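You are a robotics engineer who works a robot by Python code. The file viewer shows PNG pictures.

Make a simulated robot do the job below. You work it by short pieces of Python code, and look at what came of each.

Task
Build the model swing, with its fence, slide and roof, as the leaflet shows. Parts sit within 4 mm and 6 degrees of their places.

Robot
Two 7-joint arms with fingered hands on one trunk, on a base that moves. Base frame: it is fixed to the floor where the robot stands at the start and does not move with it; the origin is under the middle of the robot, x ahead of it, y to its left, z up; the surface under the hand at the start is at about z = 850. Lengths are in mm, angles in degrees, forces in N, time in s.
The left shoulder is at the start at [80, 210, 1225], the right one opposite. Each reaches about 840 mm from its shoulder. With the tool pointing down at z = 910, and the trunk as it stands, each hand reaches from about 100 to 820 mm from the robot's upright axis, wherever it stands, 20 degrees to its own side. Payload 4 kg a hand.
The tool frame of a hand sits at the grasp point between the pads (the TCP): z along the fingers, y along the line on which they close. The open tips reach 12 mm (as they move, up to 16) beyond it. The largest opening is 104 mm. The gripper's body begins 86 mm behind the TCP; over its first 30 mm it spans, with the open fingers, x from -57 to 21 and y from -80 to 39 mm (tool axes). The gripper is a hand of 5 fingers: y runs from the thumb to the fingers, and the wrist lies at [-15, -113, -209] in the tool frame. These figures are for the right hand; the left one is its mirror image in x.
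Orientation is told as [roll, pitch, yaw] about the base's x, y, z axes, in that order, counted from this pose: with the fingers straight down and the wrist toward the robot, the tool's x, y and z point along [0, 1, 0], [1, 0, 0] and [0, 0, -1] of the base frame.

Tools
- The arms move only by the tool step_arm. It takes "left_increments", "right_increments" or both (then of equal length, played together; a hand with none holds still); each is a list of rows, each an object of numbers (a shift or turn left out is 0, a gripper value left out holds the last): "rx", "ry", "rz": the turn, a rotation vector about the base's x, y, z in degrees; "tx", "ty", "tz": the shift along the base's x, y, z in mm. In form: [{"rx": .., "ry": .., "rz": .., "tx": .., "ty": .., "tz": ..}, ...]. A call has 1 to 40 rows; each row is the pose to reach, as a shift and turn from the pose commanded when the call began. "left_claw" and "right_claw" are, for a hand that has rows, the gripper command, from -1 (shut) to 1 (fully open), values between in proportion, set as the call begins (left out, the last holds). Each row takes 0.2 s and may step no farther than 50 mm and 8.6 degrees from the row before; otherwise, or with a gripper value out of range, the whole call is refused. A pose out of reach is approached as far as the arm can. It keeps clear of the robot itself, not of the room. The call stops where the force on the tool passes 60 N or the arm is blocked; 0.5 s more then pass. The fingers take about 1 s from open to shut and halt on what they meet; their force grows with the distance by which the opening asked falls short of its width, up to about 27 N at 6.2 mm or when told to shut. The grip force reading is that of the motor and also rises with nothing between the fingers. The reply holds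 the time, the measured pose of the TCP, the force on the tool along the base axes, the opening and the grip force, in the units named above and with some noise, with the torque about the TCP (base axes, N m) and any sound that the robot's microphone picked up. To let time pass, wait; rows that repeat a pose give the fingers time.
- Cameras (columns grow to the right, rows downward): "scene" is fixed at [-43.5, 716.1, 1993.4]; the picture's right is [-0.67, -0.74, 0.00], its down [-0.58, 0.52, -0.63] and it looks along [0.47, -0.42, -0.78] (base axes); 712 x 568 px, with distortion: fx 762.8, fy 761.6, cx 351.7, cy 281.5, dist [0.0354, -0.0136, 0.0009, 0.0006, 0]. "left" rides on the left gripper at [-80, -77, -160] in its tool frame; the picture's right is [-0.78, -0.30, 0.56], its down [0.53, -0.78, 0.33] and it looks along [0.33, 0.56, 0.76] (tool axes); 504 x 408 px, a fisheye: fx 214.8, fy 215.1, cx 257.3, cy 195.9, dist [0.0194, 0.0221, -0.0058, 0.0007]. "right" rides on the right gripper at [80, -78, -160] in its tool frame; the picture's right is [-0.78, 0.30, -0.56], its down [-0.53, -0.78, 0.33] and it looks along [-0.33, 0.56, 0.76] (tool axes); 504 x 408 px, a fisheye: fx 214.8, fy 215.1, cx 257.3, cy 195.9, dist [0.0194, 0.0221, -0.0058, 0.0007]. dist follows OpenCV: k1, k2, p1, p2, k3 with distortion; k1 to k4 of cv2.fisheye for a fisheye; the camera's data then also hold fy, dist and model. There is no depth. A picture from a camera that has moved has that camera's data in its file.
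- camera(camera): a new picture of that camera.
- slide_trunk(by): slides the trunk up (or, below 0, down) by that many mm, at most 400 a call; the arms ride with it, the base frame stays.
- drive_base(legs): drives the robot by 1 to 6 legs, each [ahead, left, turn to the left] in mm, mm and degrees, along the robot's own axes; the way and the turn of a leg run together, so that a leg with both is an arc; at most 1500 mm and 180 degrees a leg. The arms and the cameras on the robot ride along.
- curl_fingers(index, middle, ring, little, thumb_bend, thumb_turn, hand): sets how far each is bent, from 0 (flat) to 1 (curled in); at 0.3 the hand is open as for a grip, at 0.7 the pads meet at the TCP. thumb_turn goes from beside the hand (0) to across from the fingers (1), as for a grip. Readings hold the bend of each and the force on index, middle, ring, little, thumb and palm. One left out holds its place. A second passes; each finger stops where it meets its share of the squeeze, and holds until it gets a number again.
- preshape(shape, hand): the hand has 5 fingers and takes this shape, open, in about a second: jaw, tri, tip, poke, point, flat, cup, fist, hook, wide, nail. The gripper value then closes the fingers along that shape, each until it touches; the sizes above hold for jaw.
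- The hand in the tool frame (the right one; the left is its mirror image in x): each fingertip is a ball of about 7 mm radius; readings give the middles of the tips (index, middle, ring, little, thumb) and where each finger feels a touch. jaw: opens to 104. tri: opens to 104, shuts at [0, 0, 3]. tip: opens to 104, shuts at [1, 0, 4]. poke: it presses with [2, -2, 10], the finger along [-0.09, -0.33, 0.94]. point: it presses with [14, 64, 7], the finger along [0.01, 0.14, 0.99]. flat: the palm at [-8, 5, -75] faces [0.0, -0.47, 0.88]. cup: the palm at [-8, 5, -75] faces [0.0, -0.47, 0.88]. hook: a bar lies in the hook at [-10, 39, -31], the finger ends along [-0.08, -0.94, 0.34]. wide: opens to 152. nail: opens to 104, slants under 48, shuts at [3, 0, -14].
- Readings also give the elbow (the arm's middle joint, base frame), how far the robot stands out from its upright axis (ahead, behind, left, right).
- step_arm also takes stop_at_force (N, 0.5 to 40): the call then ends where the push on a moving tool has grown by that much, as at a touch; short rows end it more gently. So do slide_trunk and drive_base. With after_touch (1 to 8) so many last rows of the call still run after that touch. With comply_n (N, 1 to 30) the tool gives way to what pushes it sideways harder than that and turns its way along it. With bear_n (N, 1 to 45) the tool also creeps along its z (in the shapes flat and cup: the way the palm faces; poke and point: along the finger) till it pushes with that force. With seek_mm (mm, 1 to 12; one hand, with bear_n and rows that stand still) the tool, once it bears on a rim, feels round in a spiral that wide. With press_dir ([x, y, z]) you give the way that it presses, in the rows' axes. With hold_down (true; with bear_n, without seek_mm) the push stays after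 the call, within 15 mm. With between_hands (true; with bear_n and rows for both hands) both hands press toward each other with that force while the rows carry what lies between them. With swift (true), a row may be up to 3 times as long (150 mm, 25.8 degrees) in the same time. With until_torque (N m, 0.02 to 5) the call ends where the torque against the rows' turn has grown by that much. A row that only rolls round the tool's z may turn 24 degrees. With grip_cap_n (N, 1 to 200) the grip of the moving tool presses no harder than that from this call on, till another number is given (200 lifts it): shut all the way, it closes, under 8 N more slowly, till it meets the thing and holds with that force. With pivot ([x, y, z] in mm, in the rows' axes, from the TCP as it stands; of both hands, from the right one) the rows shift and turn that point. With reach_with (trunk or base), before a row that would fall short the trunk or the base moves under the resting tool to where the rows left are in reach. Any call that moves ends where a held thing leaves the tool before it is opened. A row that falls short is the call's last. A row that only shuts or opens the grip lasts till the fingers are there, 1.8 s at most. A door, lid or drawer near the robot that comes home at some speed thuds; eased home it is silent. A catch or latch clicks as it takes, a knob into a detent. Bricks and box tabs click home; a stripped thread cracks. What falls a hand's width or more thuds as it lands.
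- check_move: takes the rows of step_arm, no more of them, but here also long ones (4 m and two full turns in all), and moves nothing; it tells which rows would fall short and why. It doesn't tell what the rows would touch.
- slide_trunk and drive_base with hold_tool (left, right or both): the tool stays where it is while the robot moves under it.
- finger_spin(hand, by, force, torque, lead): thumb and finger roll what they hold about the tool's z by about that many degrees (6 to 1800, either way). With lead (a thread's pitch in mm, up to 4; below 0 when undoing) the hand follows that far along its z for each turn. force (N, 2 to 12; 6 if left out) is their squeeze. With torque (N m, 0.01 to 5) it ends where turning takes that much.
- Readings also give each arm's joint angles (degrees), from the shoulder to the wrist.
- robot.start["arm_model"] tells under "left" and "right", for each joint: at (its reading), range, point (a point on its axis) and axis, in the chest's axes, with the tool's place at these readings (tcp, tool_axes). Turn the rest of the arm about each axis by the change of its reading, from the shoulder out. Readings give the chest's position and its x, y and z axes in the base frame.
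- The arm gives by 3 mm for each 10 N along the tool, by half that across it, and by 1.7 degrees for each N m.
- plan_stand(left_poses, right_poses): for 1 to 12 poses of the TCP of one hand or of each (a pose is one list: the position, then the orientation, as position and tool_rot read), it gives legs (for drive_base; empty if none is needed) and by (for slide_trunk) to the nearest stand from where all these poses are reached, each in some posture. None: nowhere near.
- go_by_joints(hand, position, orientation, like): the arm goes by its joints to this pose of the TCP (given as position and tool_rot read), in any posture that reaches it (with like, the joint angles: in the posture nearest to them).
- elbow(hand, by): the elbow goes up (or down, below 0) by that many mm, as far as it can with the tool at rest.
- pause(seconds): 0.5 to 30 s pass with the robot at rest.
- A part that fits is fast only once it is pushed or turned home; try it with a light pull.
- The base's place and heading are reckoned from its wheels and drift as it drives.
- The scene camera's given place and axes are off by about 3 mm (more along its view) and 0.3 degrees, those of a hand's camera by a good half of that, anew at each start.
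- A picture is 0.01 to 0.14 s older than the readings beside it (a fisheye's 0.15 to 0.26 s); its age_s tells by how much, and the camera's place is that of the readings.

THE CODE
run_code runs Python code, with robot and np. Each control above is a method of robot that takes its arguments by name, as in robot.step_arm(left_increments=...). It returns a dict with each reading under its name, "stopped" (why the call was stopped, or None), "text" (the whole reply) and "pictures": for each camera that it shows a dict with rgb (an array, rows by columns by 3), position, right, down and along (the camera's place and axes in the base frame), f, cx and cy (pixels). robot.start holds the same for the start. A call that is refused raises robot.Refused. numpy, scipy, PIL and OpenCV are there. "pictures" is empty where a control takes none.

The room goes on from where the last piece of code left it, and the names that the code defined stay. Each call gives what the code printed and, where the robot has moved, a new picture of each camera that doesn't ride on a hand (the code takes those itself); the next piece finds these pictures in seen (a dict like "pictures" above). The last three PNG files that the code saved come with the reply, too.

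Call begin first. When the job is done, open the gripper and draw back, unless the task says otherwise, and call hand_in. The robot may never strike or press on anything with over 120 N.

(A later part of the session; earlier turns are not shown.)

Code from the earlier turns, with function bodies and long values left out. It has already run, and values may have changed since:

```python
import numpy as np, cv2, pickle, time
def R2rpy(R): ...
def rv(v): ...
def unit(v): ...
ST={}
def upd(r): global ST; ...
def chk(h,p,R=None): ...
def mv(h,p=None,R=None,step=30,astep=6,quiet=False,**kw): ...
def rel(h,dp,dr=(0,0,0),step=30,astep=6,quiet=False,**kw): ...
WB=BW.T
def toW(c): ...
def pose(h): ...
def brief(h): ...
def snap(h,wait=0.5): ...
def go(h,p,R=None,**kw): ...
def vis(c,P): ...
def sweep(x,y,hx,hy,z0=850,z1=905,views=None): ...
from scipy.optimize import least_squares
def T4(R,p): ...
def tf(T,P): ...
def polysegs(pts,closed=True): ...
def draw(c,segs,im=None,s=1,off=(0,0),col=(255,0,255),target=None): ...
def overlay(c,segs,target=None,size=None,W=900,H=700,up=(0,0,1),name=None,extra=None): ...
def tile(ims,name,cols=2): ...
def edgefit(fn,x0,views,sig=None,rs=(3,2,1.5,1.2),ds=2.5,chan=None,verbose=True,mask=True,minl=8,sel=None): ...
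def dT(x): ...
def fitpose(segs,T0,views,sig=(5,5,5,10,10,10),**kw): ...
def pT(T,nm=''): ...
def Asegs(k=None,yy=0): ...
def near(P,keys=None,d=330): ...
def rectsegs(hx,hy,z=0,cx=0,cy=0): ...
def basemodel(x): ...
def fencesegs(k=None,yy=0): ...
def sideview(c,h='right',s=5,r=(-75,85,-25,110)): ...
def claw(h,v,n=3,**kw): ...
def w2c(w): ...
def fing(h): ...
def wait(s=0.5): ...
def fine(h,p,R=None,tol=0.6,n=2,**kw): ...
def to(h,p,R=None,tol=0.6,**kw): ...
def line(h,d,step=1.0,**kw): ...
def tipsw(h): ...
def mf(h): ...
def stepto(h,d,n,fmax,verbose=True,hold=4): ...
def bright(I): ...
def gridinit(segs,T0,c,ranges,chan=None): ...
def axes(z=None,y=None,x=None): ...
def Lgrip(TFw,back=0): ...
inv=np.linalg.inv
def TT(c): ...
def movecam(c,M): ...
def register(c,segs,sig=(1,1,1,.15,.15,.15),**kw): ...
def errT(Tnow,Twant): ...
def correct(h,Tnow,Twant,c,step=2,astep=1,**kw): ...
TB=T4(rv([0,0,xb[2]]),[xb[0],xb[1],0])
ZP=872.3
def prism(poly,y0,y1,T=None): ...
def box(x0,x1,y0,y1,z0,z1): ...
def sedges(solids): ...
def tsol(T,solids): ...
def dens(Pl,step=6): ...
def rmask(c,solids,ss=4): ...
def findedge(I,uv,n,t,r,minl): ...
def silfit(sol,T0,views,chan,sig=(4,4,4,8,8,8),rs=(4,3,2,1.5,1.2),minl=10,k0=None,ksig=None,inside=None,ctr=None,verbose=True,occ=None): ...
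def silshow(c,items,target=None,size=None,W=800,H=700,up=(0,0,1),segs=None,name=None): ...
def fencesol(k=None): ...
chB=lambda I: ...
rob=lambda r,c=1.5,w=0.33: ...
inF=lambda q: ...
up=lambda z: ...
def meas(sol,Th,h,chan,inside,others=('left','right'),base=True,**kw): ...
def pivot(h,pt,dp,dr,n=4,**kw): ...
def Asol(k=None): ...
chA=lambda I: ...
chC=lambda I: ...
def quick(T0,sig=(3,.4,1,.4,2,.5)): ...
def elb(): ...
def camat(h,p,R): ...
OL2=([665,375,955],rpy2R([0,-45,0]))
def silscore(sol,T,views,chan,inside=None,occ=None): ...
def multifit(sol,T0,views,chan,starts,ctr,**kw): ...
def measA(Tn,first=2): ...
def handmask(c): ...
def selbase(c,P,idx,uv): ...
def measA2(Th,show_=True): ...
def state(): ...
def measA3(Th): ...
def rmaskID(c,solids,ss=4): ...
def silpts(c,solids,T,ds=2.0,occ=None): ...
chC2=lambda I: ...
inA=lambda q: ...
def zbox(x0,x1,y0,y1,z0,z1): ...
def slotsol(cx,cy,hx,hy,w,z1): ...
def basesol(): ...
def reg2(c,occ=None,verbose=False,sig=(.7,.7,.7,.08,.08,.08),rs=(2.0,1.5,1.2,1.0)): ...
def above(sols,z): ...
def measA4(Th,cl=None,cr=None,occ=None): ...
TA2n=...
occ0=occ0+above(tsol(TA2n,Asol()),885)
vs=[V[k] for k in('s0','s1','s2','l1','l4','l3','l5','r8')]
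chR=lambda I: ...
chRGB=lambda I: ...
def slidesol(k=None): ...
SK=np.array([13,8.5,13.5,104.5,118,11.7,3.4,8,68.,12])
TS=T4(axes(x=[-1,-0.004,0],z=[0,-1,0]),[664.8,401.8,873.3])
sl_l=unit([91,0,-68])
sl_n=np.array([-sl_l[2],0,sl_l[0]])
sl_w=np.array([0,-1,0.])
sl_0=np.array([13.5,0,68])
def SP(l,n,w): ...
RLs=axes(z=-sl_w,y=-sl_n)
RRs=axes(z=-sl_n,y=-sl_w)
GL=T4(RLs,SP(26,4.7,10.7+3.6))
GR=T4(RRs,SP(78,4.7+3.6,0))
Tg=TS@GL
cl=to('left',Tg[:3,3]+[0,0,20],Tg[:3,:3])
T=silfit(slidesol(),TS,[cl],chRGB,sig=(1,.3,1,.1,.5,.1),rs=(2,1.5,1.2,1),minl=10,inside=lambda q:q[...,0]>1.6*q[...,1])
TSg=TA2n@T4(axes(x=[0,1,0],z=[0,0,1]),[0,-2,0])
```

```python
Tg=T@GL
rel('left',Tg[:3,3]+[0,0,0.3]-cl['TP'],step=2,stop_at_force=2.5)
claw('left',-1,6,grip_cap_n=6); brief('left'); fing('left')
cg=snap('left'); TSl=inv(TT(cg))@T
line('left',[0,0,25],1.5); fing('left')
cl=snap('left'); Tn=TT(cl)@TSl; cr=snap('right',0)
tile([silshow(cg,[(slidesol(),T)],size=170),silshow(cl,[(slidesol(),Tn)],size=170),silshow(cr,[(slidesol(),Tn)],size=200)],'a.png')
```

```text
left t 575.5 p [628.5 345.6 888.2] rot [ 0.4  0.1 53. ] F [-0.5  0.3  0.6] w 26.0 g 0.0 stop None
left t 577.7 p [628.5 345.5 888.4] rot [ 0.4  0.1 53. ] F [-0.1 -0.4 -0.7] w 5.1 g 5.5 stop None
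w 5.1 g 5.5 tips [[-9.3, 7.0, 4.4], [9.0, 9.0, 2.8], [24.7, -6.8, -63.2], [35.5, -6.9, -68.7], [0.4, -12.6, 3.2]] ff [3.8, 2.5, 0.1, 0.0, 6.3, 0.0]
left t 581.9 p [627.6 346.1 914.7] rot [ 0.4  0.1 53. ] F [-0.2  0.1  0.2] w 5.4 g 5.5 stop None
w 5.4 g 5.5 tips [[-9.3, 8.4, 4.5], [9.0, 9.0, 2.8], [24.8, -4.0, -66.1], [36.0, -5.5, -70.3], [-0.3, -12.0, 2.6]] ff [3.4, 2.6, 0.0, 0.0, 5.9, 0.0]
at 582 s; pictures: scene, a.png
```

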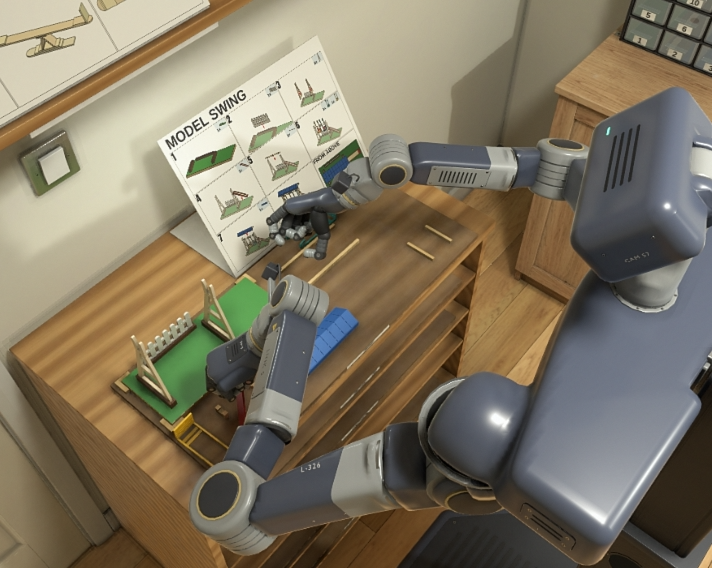

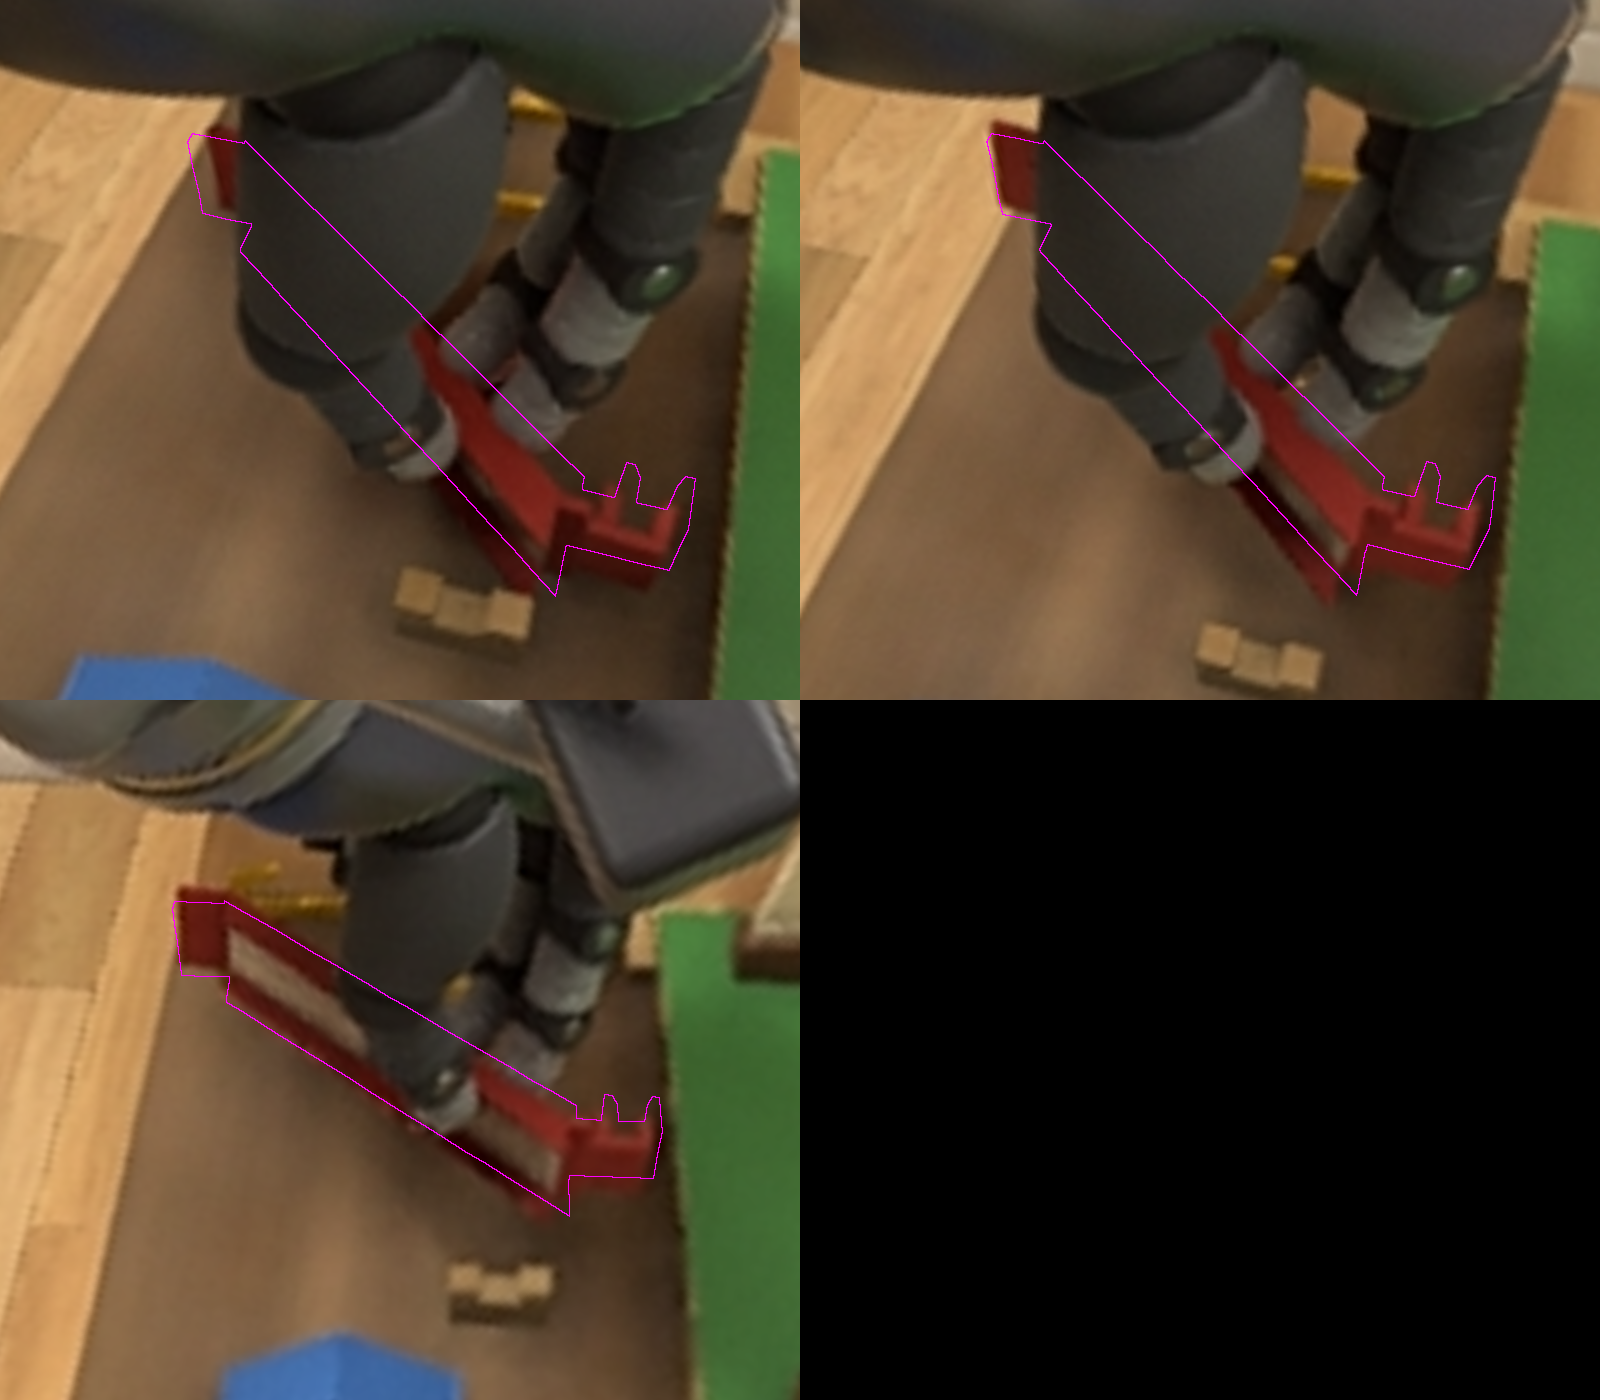

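```python
inR=lambda q:q[...,0]>1.7*q[...,1]
chR2=lambda I: np.stack([(I[...,0]-I[...,1])*1.5,np.log(I.mean(-1)+20)*50],-1)
gp=SP(26,4.7,11)
T=multifit(slidesol(),Tn,[cl,cr],chR2,[[0,0,0,0,ry,0] for ry in(-7,-4,4,7)],gp,inside=inR,rs=(4,3,2,1.5,1.2),sig=(3,3,3,6,6,6),minl=8)
TSl=inv(TT(cl))@T; pT(inv(TSl)); pT(GL)
tile([silshow(c,[(slidesol(),T)],size=170) for c in(cl,cr)],'a.png')
Ms=np.array([sl_l,sl_n,sl_w]).T
Mw=rv([0,35,0])@np.array([[0,0,-1],unit([-1,-1,0]),unit([-1,1,0])]).T
Rs=Mw@Ms.T; TSh=T4(Rs,np.array([630,140,1010])-Rs@SP(50,5,0))
Tl=TSh@inv(TSl); Tr=TSh@GR; print(Tl[:3,3],R2rpy(Tl[:3,:3]),Tr[:3,3],R2rpy(Tr[:3,:3]))
go('right',[620,-80,1020],Tr[:3,:3],step=25)
upd(robot.preshape(shape='tri',hand='right')); claw('right',w2c(40),4); fing('right')
line('left',[0,0,70],5)
print(chk('left',Tl[:3,3],Tl[:3,:3]))
```

```text
scores [172, 232, 242, 138]
 o [ 35.91 -14.08  52.98] X [0.823, 0.018, -0.568] Y [-0.567, -0.037, -0.823] Z [-0.036, 0.999, -0.02]
 o [ 37.14 -14.3   56.2 ] X [0.801, 0.0, -0.599] Y [-0.599, -0.0, -0.801] Z [-0.0, 1.0, -0.0]
[ 637.16  152.51 1033.13] [-63.32  24.94  53.88] [612.03 137.67 988.4 ] [ 63.66  23.93 -50.68]
right t 586.3 p [ 620.3  -76.9 1018. ] rot [ 63.6  24.  -50.7] F [ 0.   0.1 -0.4] w 40.9 g 0.0 stop None
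w 40.1 g 0.0 tips [[8.5, 27.4, 4.4], [-8.5, 27.4, 3.8], [-24.9, -6.7, -54.7], [-37.2, -7.2, -62.1], [0.2, -28.4, 2.2]] ff [0.0, 0.0, 0.0, 0.0, 0.0, 0.0]
left t 592.4 p [627.  345.9 984.5] rot [ 0.4  0.1 53. ] F [-0.2  0.6  0.5] w 4.6 g 6.4 stop None
every row is in reach
left fingertips at the last pose, as now bent (base frame): [[622.0, 243.0, 1035.0], [612.0, 243.0, 1020.0], [549.0, 271.0, 1041.0], [538.0, 271.0, 1033.0], [608.0, 228.0, 1036.0]]
at 592 s; pictures: scene, a.png
```

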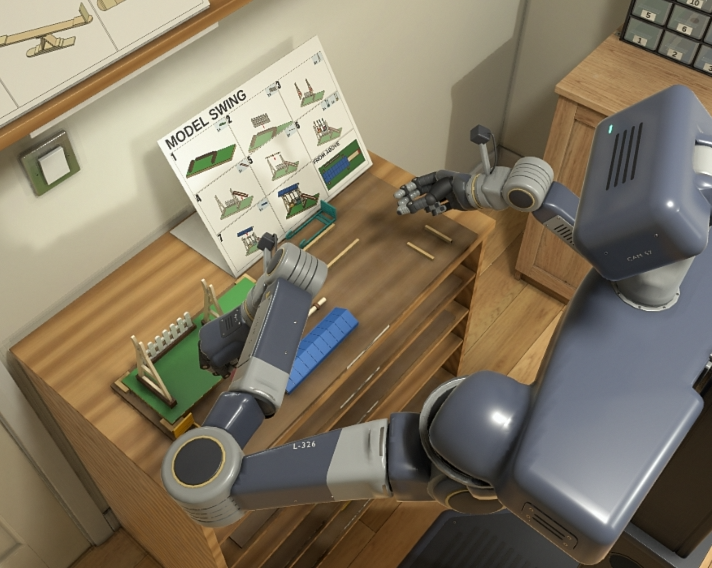

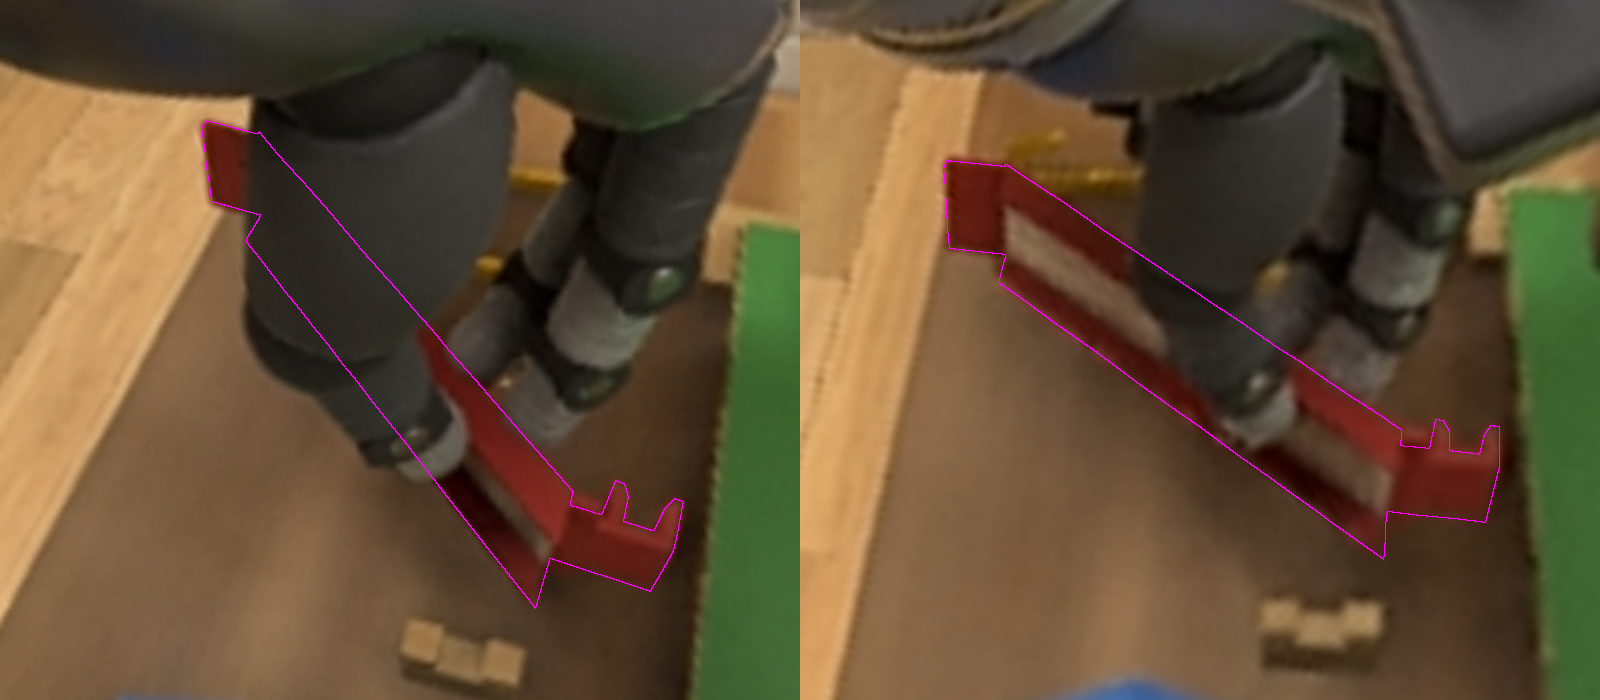

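```python
go('left',Tl[:3,3]+[-10,0,0],Tl[:3,:3],step=12,astep=4); fing('left'); elb()
def measS(Th,h,gp,starts=None,reg=False,occ=None,show_=True,size=170,target=None,sig=(2,2,2,5,5,5)):
    cl=snap('left',0.6); cr=snap('right',0)
    if reg: cl=reg2(cl,occ0,True); cr=reg2(cr,occ0,True)
    ch=cl if h=='left' else cr
    T=multifit(slidesol(),TT(ch)@Th,[cl,cr],chR2,starts or [[0]*6],gp,inside=inR,rs=(4,3,2,1.5,1.2),sig=sig,minl=8,occ=occ)
    if show_: tile([silshow(c,[(slidesol(),T)],size=size,target=target) for c in(cl,cr)],'a.png')
    pT(inv(T)@TT(ch),'hand in slide'); return T,inv(TT(ch))@T,cl,cr
T,TSl,cl,cr=measS(TSl,'left',gp,[[0]*6,[0,0,0,3,0,-2],[0,0,0,-3,0,2]])
Tr=T@GR; print(chk('right',Tr[:3,3]-Tr[:3,2]*40,Tr[:3,:3])); print(chk('right',Tr[:3,3],Tr[:3,:3]))
```

```text
left t 596.8 p [ 628.4  149.7 1032.4] rot [-63.3  25.1  53.8] F [ 0.1 -0.9  0.2] w 4.2 g 6.7 stop None
w 4.2 g 6.7 tips [[-9.2, 6.5, 4.9], [9.0, 9.4, 4.1], [24.8, -4.0, -66.1], [36.0, -5.5, -70.3], [-0.3, -13.9, 2.8]] ff [3.5, 2.0, 0.0, 0.0, 5.4, 0.0]
elbows [ 384.37  481.59 1032.8 ] [ 190.88 -226.87  966.9 ]
scores [143, 136, 143]
hand in slide o [ 35.58 -14.98  52.9 ] X [0.853, 0.011, -0.522] Y [-0.522, -0.017, -0.853] Z [-0.018, 1.0, -0.009]
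every row is in reach
right fingertips at the last pose, as now bent (base frame): [[587.0, 173.0, 996.0], [577.0, 172.0, 981.0], [516.0, 145.0, 1002.0], [506.0, 139.0, 994.0], [544.0, 205.0, 1011.0]]
every row is in reach
right fingertips at the last pose, as now bent (base frame): [[606.0, 204.0, 982.0], [597.0, 204.0, 966.0], [536.0, 177.0, 987.0], [525.0, 171.0, 980.0], [563.0, 237.0, 997.0]]
at 597 s; pictures: scene, a.png
```

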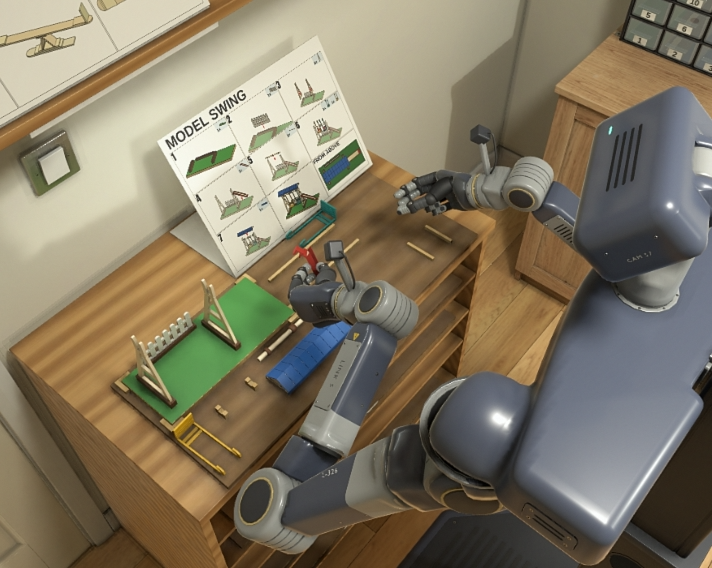

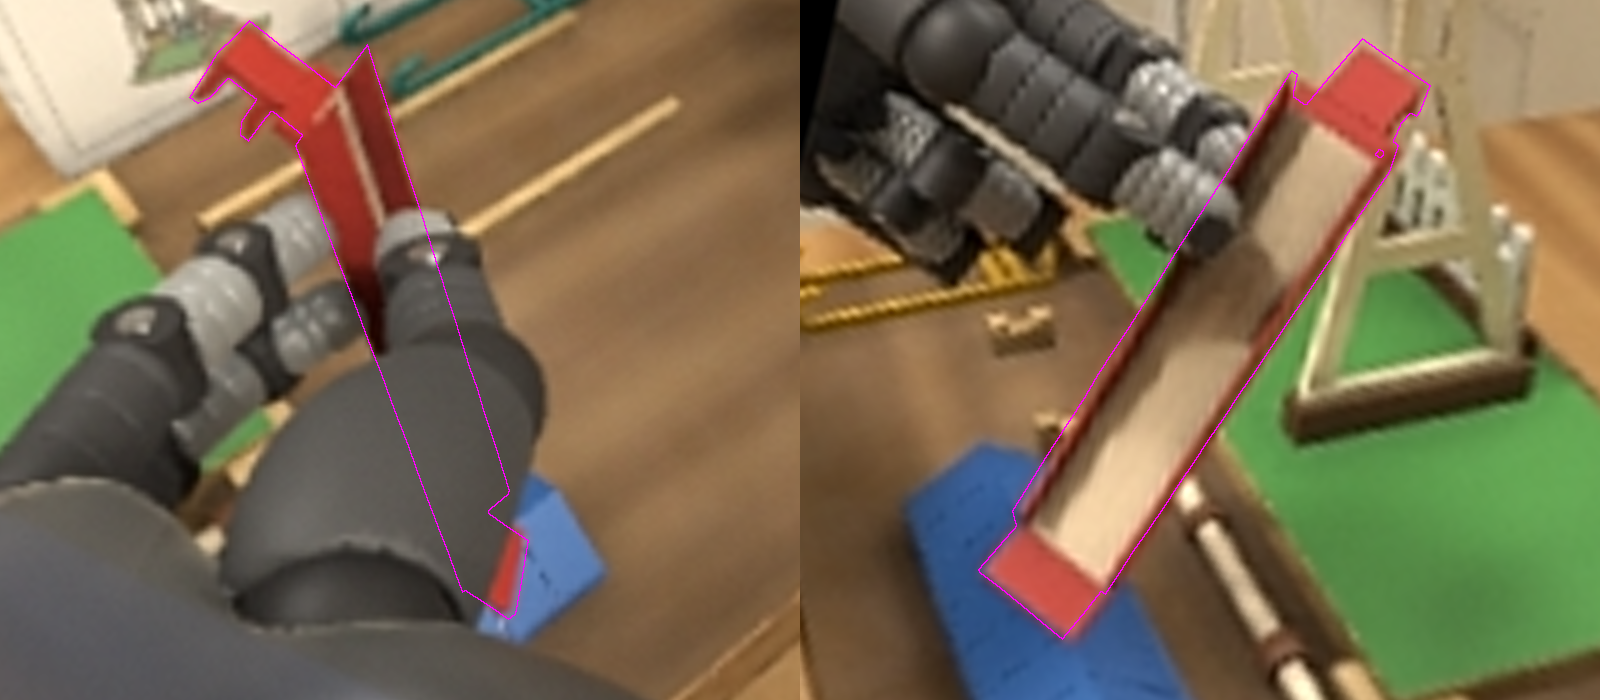

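```python
claw('right',w2c(37),2)
mv('right',Tr[:3,3]-Tr[:3,2]*45+Tr[:3,1]*10,Tr[:3,:3],step=25)
T,TSl,cl,cr=measS(TSl,'left',gp); Tr=T@GR
correct('right',TT(cr),Tr@T4(np.eye(3),[0,0,-20]),cr,step=5,stop_at_force=3)
rel('right',Tr[:3,2]*20,step=4,stop_at_force=3)
T,TSl,cl,cr=measS(TSl,'left',gp); print(errT(TT(cr),T@GR)); fing('left'); fing('right')
```

```text
right t 601.1 p [584.7  94.9 998.2] rot [ 67.2  24.1 -49.5] F [0.1 0.2 0.7] w 37.0 g 0.0 stop None
scores [170]
hand in slide o [ 35.36 -11.6   51.73] X [0.857, -0.042, -0.513] Y [-0.514, -0.01, -0.858] Z [0.031, 0.999, -0.03]
correct [ 8.7  28.68 -4.56] [-1.04 -2.58  1.38]
right t 605.2 p [606.  138.2 987. ] rot [ 68.9  21.4 -47.3] F [0.1 0.3 1.2] w 37.0 g 0.0 stop None
scores [141]
hand in slide o [ 35.02 -14.15  52.93] X [0.832, 0.023, -0.554] Y [-0.554, -0.013, -0.832] Z [-0.026, 1.0, 0.002]
(array([-2.16, -0.33, -0.9 ]), array([ 0.12,  4.96, -0.72]))
w 4.4 g 5.8 tips [[-9.4, 7.6, 5.3], [9.2, 9.0, 2.9], [24.8, -4.0, -66.1], [36.0, -5.5, -70.3], [0.7, -12.3, 3.2]] ff [3.4, 2.6, 0.0, 0.1, 5.9, 0.0]
w 37.0 g 0.0 tips [[9.7, 25.8, 4.1], [-9.6, 25.9, 3.9], [-24.9, -6.7, -54.7], [-35.6, -8.2, -62.5], [1.0, -26.4, 2.7]] ff [0.1, 0.1, 0.0, 0.1, 0.1, 0.0]
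at 606 s; pictures: scene, a.png
```

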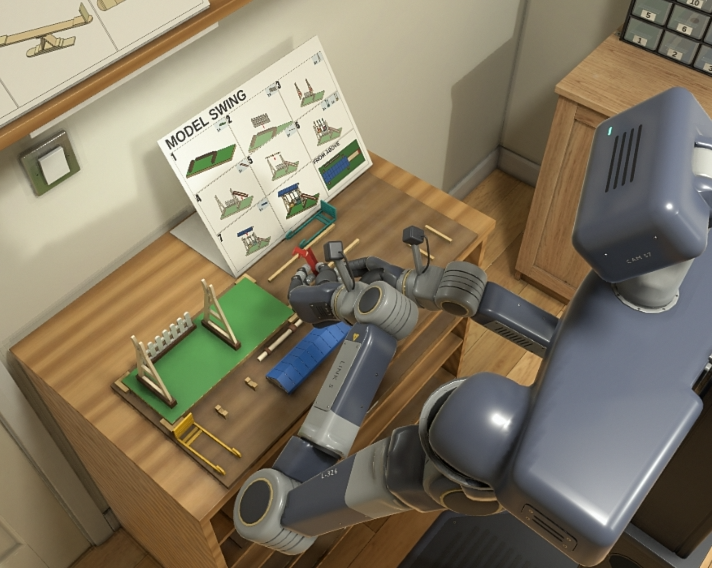

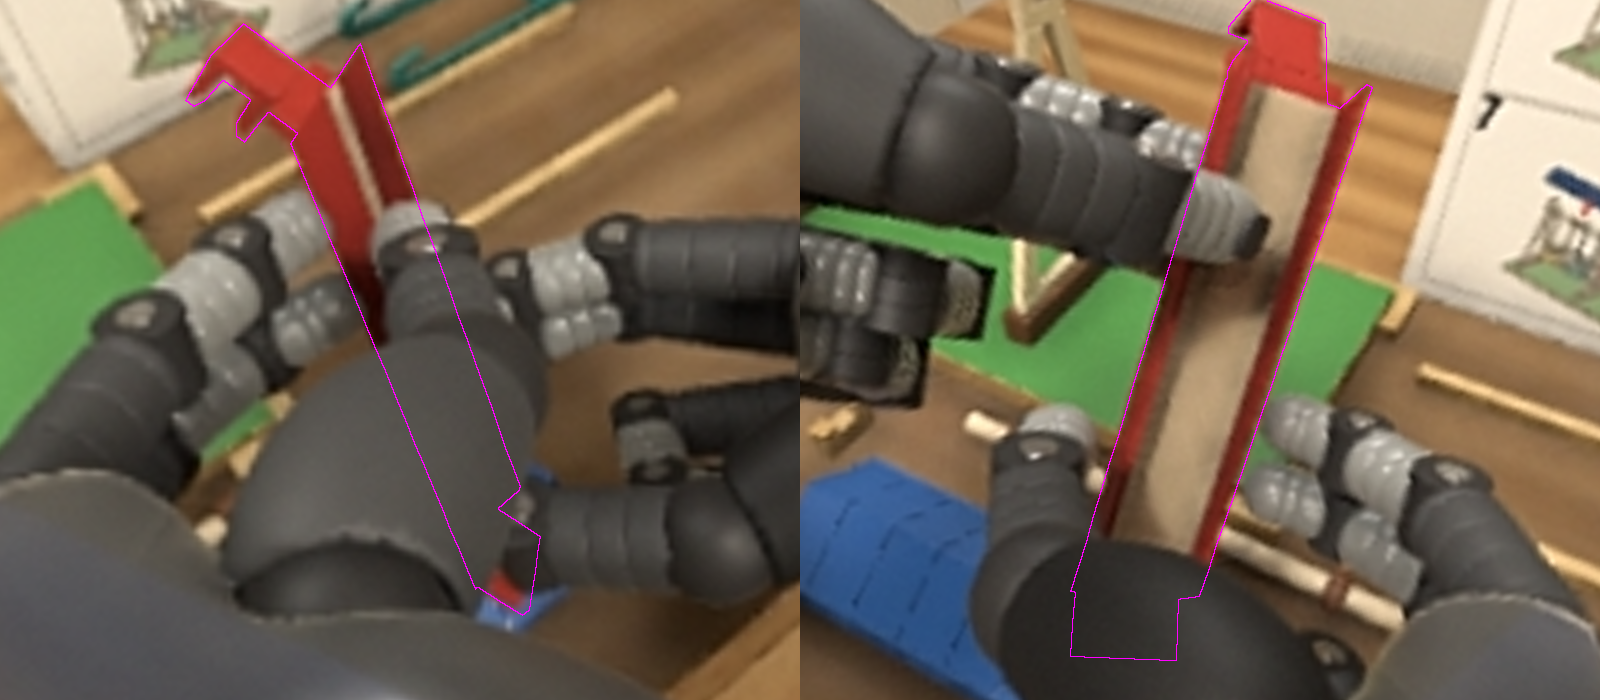

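```python
rel('right',[-1.8,-0.3,-0.8],[0,3.5,-0.5],quiet=True)
claw('right',-1,6,grip_cap_n=6); fing('right'); fing('left'); brief('right'); brief('left')
T,TSl,cl,cr=measS(TSl,'left',gp); TSr=inv(TT(cr))@T; pT(inv(TSr)); pT(GR)
P=tf(inv(T),tipsw('right'))[[0,1,4]]-sl_0; print(P@Ms)
```

```text
w 22.1 g 5.9 tips [[9.2, 18.0, 3.9], [-7.4, 17.9, 3.8], [-25.0, -6.3, -63.8], [-37.1, -6.5, -67.8], [0.0, -19.0, 2.3]] ff [3.4, 2.4, 0.0, 0.1, 5.2, 0.0]
w 4.4 g 5.7 tips [[-9.4, 7.6, 5.3], [9.2, 9.0, 2.9], [24.8, -4.0, -66.1], [36.0, -5.5, -70.3], [0.7, -12.3, 3.2]] ff [3.5, 2.7, 0.0, 0.0, 5.9, 0.0]
right t 608.4 p [603.4 138.  986.3] rot [ 66.1  23.8 -49.3] F [-0.5 -1.   0. ] w 22.1 g 5.9 stop None
left t 608.4 p [ 629.2  151.5 1032.5] rot [-63.4  25.1  53.7] F [0.3 1.6 0.2] w 4.4 g 5.7 stop None
scores [121]
hand in slide o [ 35.26 -13.17  52.6 ] X [0.84, 0.042, -0.541] Y [-0.541, 0.002, -0.841] Z [-0.034, 0.999, 0.024]
 o [80.84  1.33 29.32] X [-0.8, -0.038, 0.599] Y [-0.021, 0.999, 0.035] Z [-0.6, 0.015, -0.8]
 o [80.95  0.   27.96] X [-0.801, 0.0, 0.599] Y [0.0, 1.0, 0.0] Z [-0.599, -0.0, -0.801]
[[ 67.88   5.36 -18.31]
 [ 84.47   5.43 -18.84]
 [ 78.49   6.39  18.33]]
at 609 s; pictures: scene, a.png
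```

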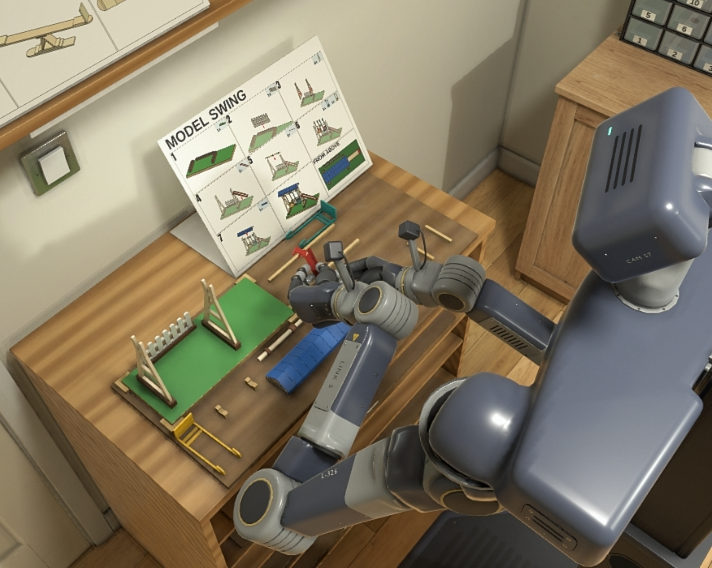

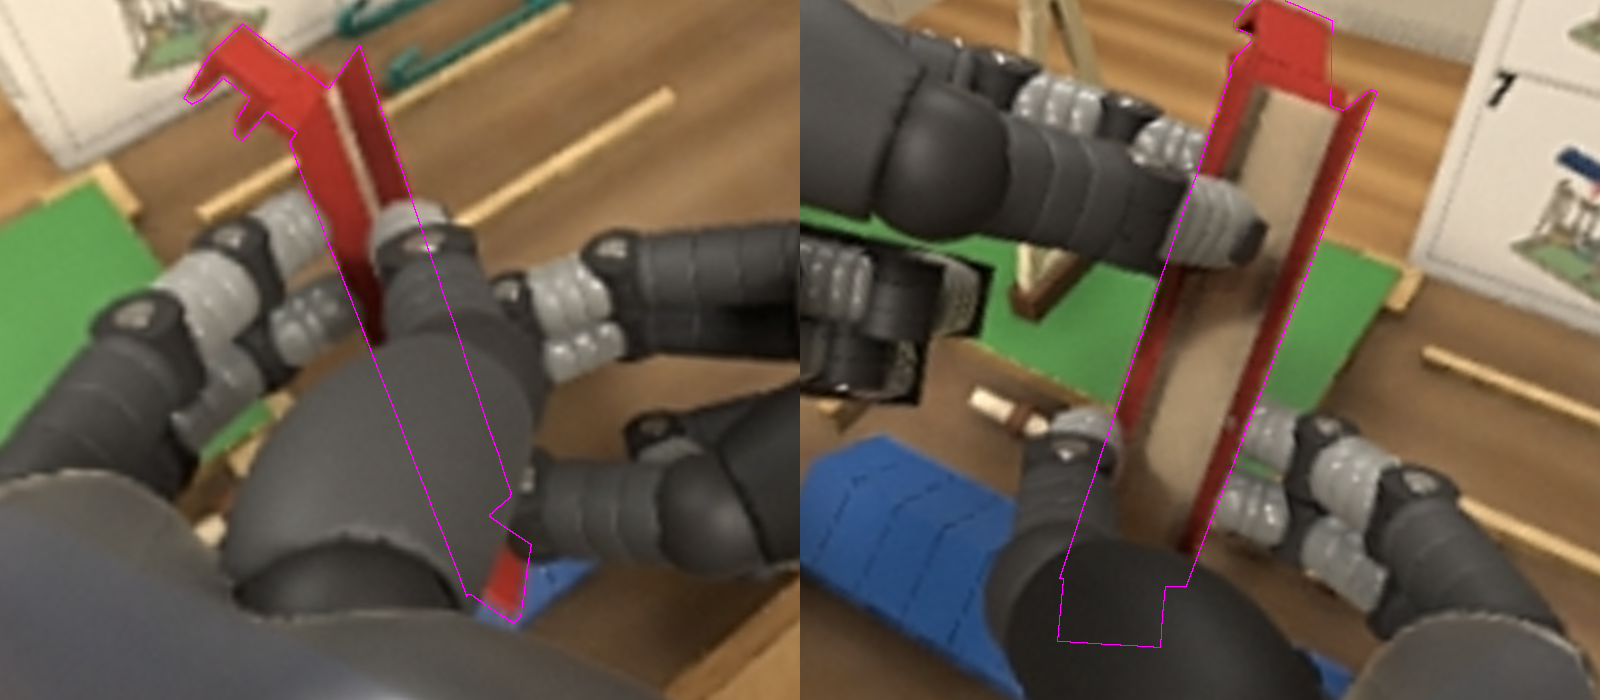

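```python
claw('left',w2c(26),4); p,R=pose('left'); mv('left',p-R[:,2]*60,step=8); fing('right')
claw('right',-1,2,grip_cap_n=8)
gpr=SP(78,4.7,0)
T,TSr,cl,cr=measS(TSr,'right',gpr)
go('left',[580,380,1030],[0,-40,0],step=25)
upd(robot.preshape(shape='nail',hand='left')); claw('left',w2c(8),3)
go('left',*OL2,step=20)
TSgoal=T4(TB[:3,:3]@axes(x=[0,-1,0],z=[0,0,1]),[0,0,0]); rung=tf(TA2n,[0,-2,68]); rung[0]=tf(TB,[0,-75.1,0])[0]; print(rung)
TSgoal[:3,3]=rung-[0,0,68]; TSgoal[2,3]=ZP; pT(TSgoal)
Tw=T4(np.eye(3),[0,-25,12])@TSgoal@inv(TSr); print(Tw[:3,3],R2rpy(Tw[:3,:3]))
go('right',[690,150,990],Tw[:3,:3],step=15,astep=4); fing('right')
go('right',Tw[:3,3]+[0,0,15],Tw[:3,:3],step=10); fing('right'); elb()
T,TSr,cl,cr=measS(TSr,'right',gpr,reg=True,size=200); print(errT(T,TSgoal))
```

```text
left t 613.1 p [ 591.8  194.  1055.8] rot [-63.4  25.2  53.7] F [ 0.1 -0.7  0.2] w 25.4 g 0.1 stop None
w 19.5 g 5.9 tips [[8.9, 18.0, 5.5], [-8.7, 17.6, 4.4], [-24.9, -4.6, -66.1], [-36.9, -4.7, -71.3], [0.5, -19.5, 3.4]] ff [3.7, 1.8, 0.0, 0.1, 5.5, 0.0]
scores [179]
hand in slide o [80.21  1.58 29.43] X [-0.777, -0.028, 0.629] Y [-0.009, 0.999, 0.033] Z [-0.63, 0.02, -0.776]
left t 618.8 p [ 581.6  378.5 1030.6] rot [ -0.4 -40.   -0. ] F [ 0.1  0.3 -1. ] w 25.4 g 0.1 stop None
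left t 624.5 p [662.7 376.4 953.3] rot [  0.  -44.8  -0.2] F [ 0.5 -0.4  0.6] w 8.9 g 0.1 stop None
[746.14 277.71 939.84]
 o [746.14 277.71 872.3 ] X [0.011, -1.0, 0.0] Y [1.0, 0.011, 0.0] Z [0.0, 0.0, 1.0]
[748.58 172.53 913.73] [39.03 -1.87  1.13]
right hand would fall short: row 6, 7, 8, 9 (row 6: joint 1 at its end (1 is at the shoulder); short by 5.0 mm and 3.0 degrees; another posture of the arm reaches the last pose; with reach_with the robot looks for a place from which the rows are in reach)
Traceback (most recent call last):
  File "code95", line 12, in <module>
    go('right',[690,150,990],Tw[:3,:3],step=15,astep=4); fing('right')
    ~~^^^^^^^^^^^^^^^^^^^^^^^^^^^^^^^^^^^^^^^^^^^^^^^^^
RuntimeError: unreachable
at 624 s; pictures: scene, a.png
```

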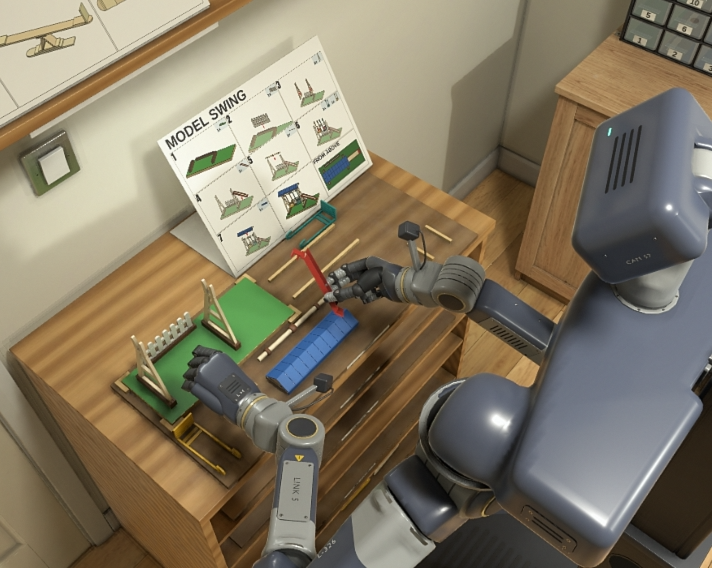

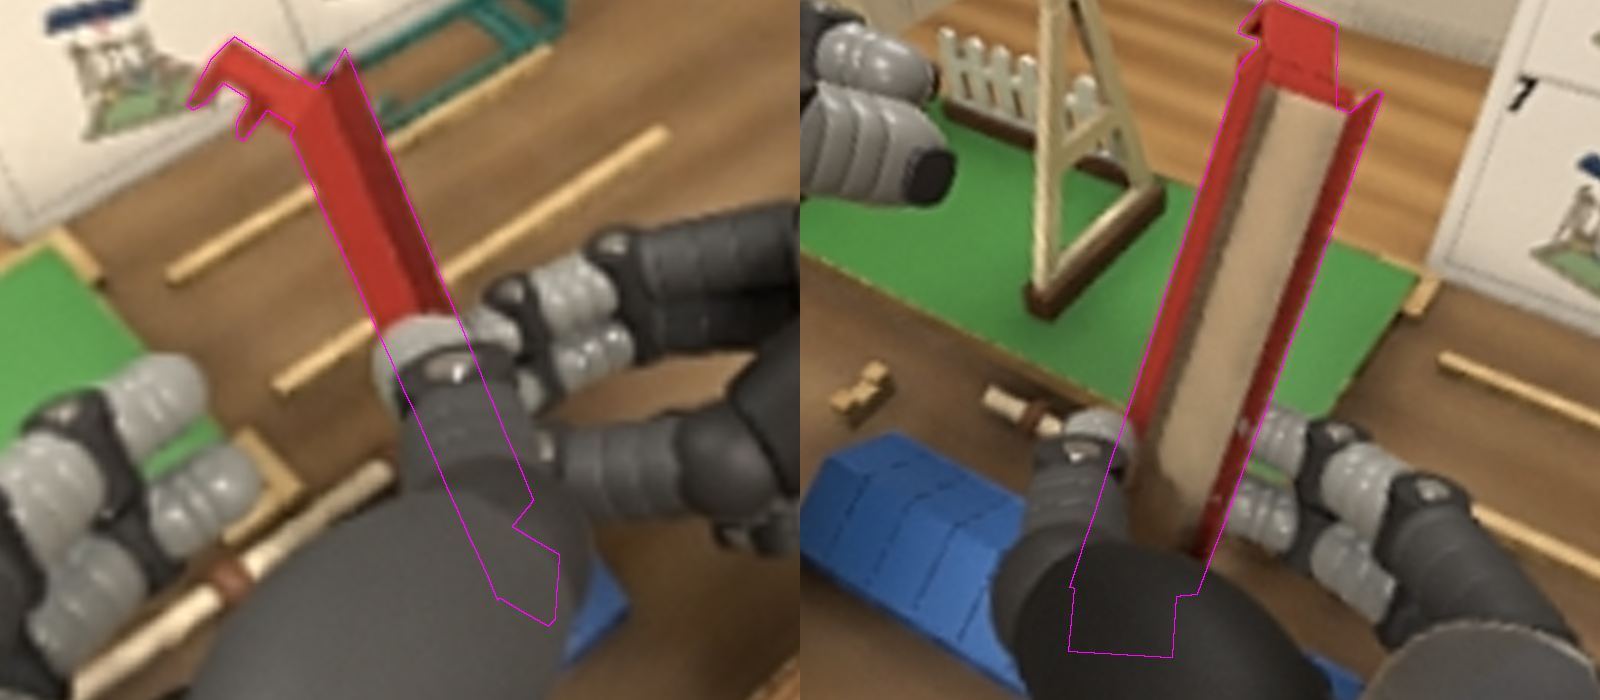

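```python
print(ST['right_joint angles']); elb()
r=upd(robot.elbow(hand='right',by=120)); print(r['stopped'],ST['right_joint angles']); elb(); brief('right'); fing('right')
print(chk('right',[690,150,990],Tw[:3,:3])); print(chk('right',[720,120,990],Tw[:3,:3]))
```

```text
[79.2, -12.7, -107.1, 117.0, -23.4, -63.2, 106.3]
elbows [ 262.91  620.45 1116.7 ] [166.09 -18.9  931.1 ]
None [76.3, -53.3, -78.1, 116.9, -21.6, -46.9, 59.8]
elbows [ 262.91  620.45 1116.7 ] [ 120.38  155.96 1048.3 ]
right t 626.1 p [604.3 138.8 985.3] rot [ 65.9  23.8 -49.2] F [-0.1 -1.2  0. ] w 21.4 g 7.8 stop None
w 21.4 g 7.8 tips [[8.3, 17.2, 4.1], [-8.7, 17.6, 4.4], [-24.9, -4.6, -66.1], [-36.9, -4.7, -71.3], [0.7, -19.1, 3.4]] ff [4.6, 2.4, 0.0, 0.0, 7.0, 0.0]
right hand would fall short: row 6, 7, 8, 9 (row 6: joint 1 at its end (1 is at the shoulder); short by 5.0 mm and 3.0 degrees; another posture of the arm reaches the last pose; with reach_with the robot looks for a place from which the rows are in reach)
right fingertips at the last pose, as now bent (base frame): [[677.0, 256.0, 994.0], [680.0, 242.0, 983.0], [667.0, 183.0, 1026.0], [668.0, 170.0, 1022.0], [643.0, 243.0, 988.0]]
right hand would fall short: row 5, 6, 7, 8, 9 (row 5: joint 1 at its end (1 is at the shoulder); short by 7.0 mm and 3.0 degrees; another posture of the arm reaches the last pose; with reach_with the robot looks for a place from which the rows are in reach)
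right fingertips at the last pose, as now bent (base frame): [[711.0, 230.0, 994.0], [714.0, 216.0, 983.0], [700.0, 157.0, 1026.0], [702.0, 145.0, 1022.0], [677.0, 218.0, 988.0]]
at 626 s; pictures: scene
```

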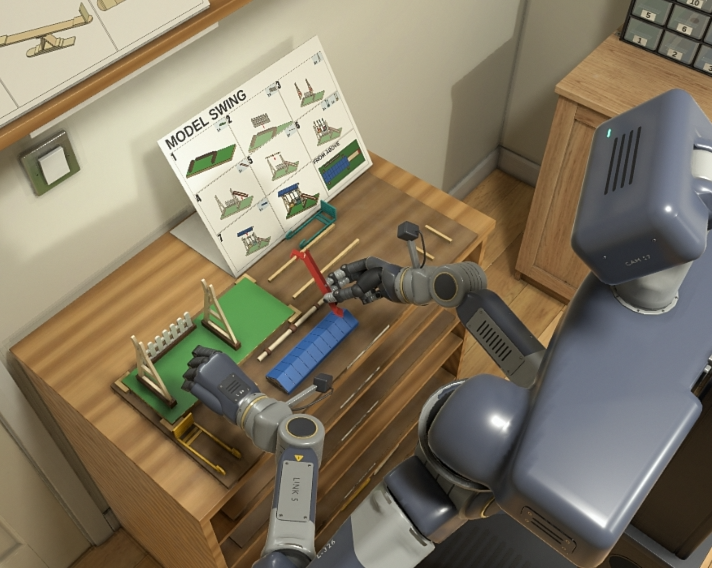

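```python
lib12=r'''
AM=robot.start['arm_model']
def fk(h,q,full=False):
    m=AM[h]; T=np.eye(4); pts=[]
    for i in range(7):
        a=unit(m['axis'][i]); p=np.array(m['point'][i]); R=rv(a*(q[i]-m['at'][i])); pts.append(tf(T,p)); T=T@T4(R,p-R@p)
    A=np.array(m['tool_axes']).T; u,s,vt=np.linalg.svd(A); T=T@T4(u@vt,m['tcp'])
    Ca=np.array(ST['chest axes']).T; u,s,vt=np.linalg.svd(Ca); C=T4(WB,[0,0,0])@T4(u@vt,ST['chest position'])
    return (C@T,tf(C,pts)) if full else C@T
def ik(h,T,q0,elbow=None,we=0.02):
    lo,hi=np.array(AM[h]['range']).T; q0=np.clip(np.array(q0,float),lo+3.1,hi-3.1)
    def f(q):
        F,pts=fk(h,q,True); dp,dr=errT(F,T); e=[dp,dr*4,(q-q0)*0.003]
        if elbow is not None: e.append((pts[3]-elbow)*we)
        return np.concatenate(e)
    s=least_squares(f,q0,bounds=(lo+3,hi-3)); F,pts=fk(h,s.x,True); dp,dr=errT(F,T)
    return s.x,pts[3],round(float(np.linalg.norm(dp)+4*np.linalg.norm(dr)),1)
def Tnow(h): p,R=pose(h); return T4(R,p)
def qn(h): return np.array(ST[h+'_joint angles'],float)
'''
open('lib12.py','w').write(lib12); exec(lib12)
for h in('left','right'): print(errT(fk(h,qn(h)),Tnow(h)),fk(h,qn(h),True)[1][3])
q=qn('right'); path=[]
for e in [(150,60,960),(170,-50,920),(190,-150,930),(220,-260,980),(250,-320,1060)]:
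    q,el,er=ik('right',Tnow('right'),q,np.array(e)); print(q,el,er); path.append(q)
print(ik('right',Tw,q,np.array([350,-200,1100])))
```

```text
(array([ 2.59,  3.19, -1.51]), array([0.  , 0.15, 0.18])) [ 261.42  618.19 1116.47]
(array([ 3.41,  1.72, -1.54]), array([-0.05,  0.15, -0.19])) [ 120.85  156.59 1048.43]
[ 74.01 -28.47 -92.24 115.99 -24.83 -56.84  89.58] [138.44  56.33 960.38] 0.0
[  95.78   -8.47 -126.43  115.98  -22.33  -65.28  111.42] [183.54 -41.43 926.06] 0.0
[ 104.     -7.15 -135.66  115.99  -21.98  -65.9   113.18] [188.27 -49.53 925.09] 0.1
[ 104.     -7.11 -135.67  116.    -21.98  -65.88  113.22] [188.22 -49.73 925.08] 0.3
[ 104.     -7.09 -135.68  116.    -21.98  -65.87  113.24] [188.2  -49.82 925.07] 0.3
(array([104.  , -51.67, -90.05,  87.98,  -4.86, -46.02, -14.06]), array([ 234.95,  157.57, 1038.42]), 121.3)
at 626 s; pictures: none, as the robot has not moved
```

```python
def pathdev(h,q0,q1):
    Ts=[fk(h,q0+(q1-q0)*t,True) for t in np.linspace(0,1,21)]
    P=np.array([T[0][:3,3] for T in Ts]); A=[np.linalg.norm(errT(T[0],Ts[0][0])[1]) for T in Ts]; E=np.array([T[1][3] for T in Ts])
    return 'tcp min',P.min(0).round(0),'max',P.max(0).round(0),'rot',round(max(A)),'elbow zmin',round(E[:,2].min())
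q0=qn('right'); Tn_=fk('right',q0)
qa,el,er=ik('right',Tn_,[79,-12,-107,117,-23,-63,106],np.array([166,-19,931.])); print(qa,el,er,pathdev('right',q0,qa))
for e in [(190,-130,930),(210,-220,960),(250,-320,1060)]:
    qb,el,er=ik('right',Tn_,[30,20,-58,117,-15,-70,130],np.array(e,float)); print(qb,el,er,pathdev('right',qa,qb))
print(ik('right',Tw,qb,np.array([350,-200,1100])))
```

```text
[  79.76  -12.88 -107.35  116.9   -22.98  -63.28  105.73] [166.79 -18.52 930.73] 0.0 ('tcp min', array([601., 134., 987.]), 'max', array([ 614.,  138., 1008.]), 'rot', 3, 'elbow zmin', 931)
[ 22.16   8.77 -60.72 116.9  -18.88 -70.15 125.09] [ 222.71 -105.25  926.6 ] 0.0 ('tcp min', array([583., 125., 950.]), 'max', array([601., 137., 987.]), 'rot', 5, 'elbow zmin', 925)
[ 37.91  22.67 -84.91 116.9  -14.43 -74.29 139.59] [ 273.2  -161.54  947.13] 0.1 ('tcp min', array([582., 126., 949.]), 'max', array([601., 137., 987.]), 'rot', 5, 'elbow zmin', 925)
[ 37.05  44.31 -97.66 116.91  -6.21 -78.2  161.51] [ 351.93 -219.5  1011.9 ] 0.1 ('tcp min', array([574., 125., 939.]), 'max', array([601., 138., 987.]), 'rot', 6, 'elbow zmin', 925)
(array([ 21.96,  59.36, -79.74,  67.37,  53.67, -33.89,  57.36]), array([ 425.58, -190.78, 1068.8 ]), 0.0)
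at 626 s; pictures: none, as the robot has not moved
```

```python
line('right',[0,0,70],8)
r=upd(robot.elbow(hand='right',by=-200)); print(r['stopped'],ST['right_joint angles']); elb()
q0=qn('right'); Tn_=fk('right',q0)
qb,el,er=ik('right',Tn_,[30,20,-70,120,-15,-70,130],np.array([230,-170,945.])); print(qb,el,er,pathdev('right',q0,qb))
```

```text
right t 628.5 p [ 604.6  137.4 1056.4] rot [ 65.9  23.8 -49.2] F [ 0.8 -0.3  0.5] w 21.3 g 7.8 stop None
None [105.5, -21.7, -134.4, 122.1, -25.2, -78.2, 99.2]
elbows [ 264.51  621.03 1119.9 ] [209.23  22.2  942.3 ]
[ 10.61  24.03 -52.21 122.11 -11.43 -87.97 128.34] [ 302.61 -111.93  945.47] 0.1 ('tcp min', array([546.,  97., 939.]), 'max', array([ 601.,  140., 1057.]), 'rot', 15, 'elbow zmin', 924)
at 630 s; pictures: scene
```

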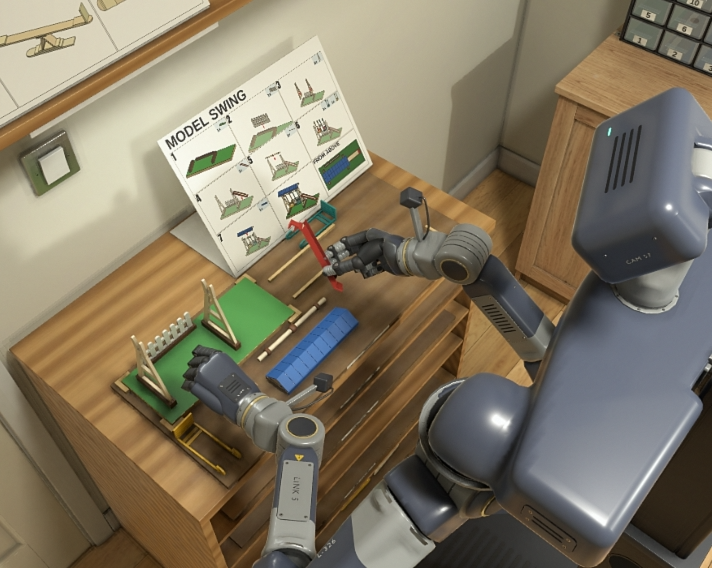

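```python
import os,glob,inspect
print(os.getcwd()); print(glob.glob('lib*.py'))
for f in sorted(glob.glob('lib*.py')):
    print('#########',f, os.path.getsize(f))
print(brief('right') if callable(brief) else '')
import time
```

```text
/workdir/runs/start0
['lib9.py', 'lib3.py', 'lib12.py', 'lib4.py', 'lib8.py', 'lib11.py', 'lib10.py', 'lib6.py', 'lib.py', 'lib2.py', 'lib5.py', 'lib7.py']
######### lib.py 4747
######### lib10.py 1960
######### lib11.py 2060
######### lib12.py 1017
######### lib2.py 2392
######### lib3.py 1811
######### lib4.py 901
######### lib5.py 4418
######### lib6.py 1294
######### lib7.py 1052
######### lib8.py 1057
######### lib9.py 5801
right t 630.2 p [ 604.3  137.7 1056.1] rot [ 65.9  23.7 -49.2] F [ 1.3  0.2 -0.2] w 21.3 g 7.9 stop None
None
at 630 s; pictures: none, as the robot has not moved
```

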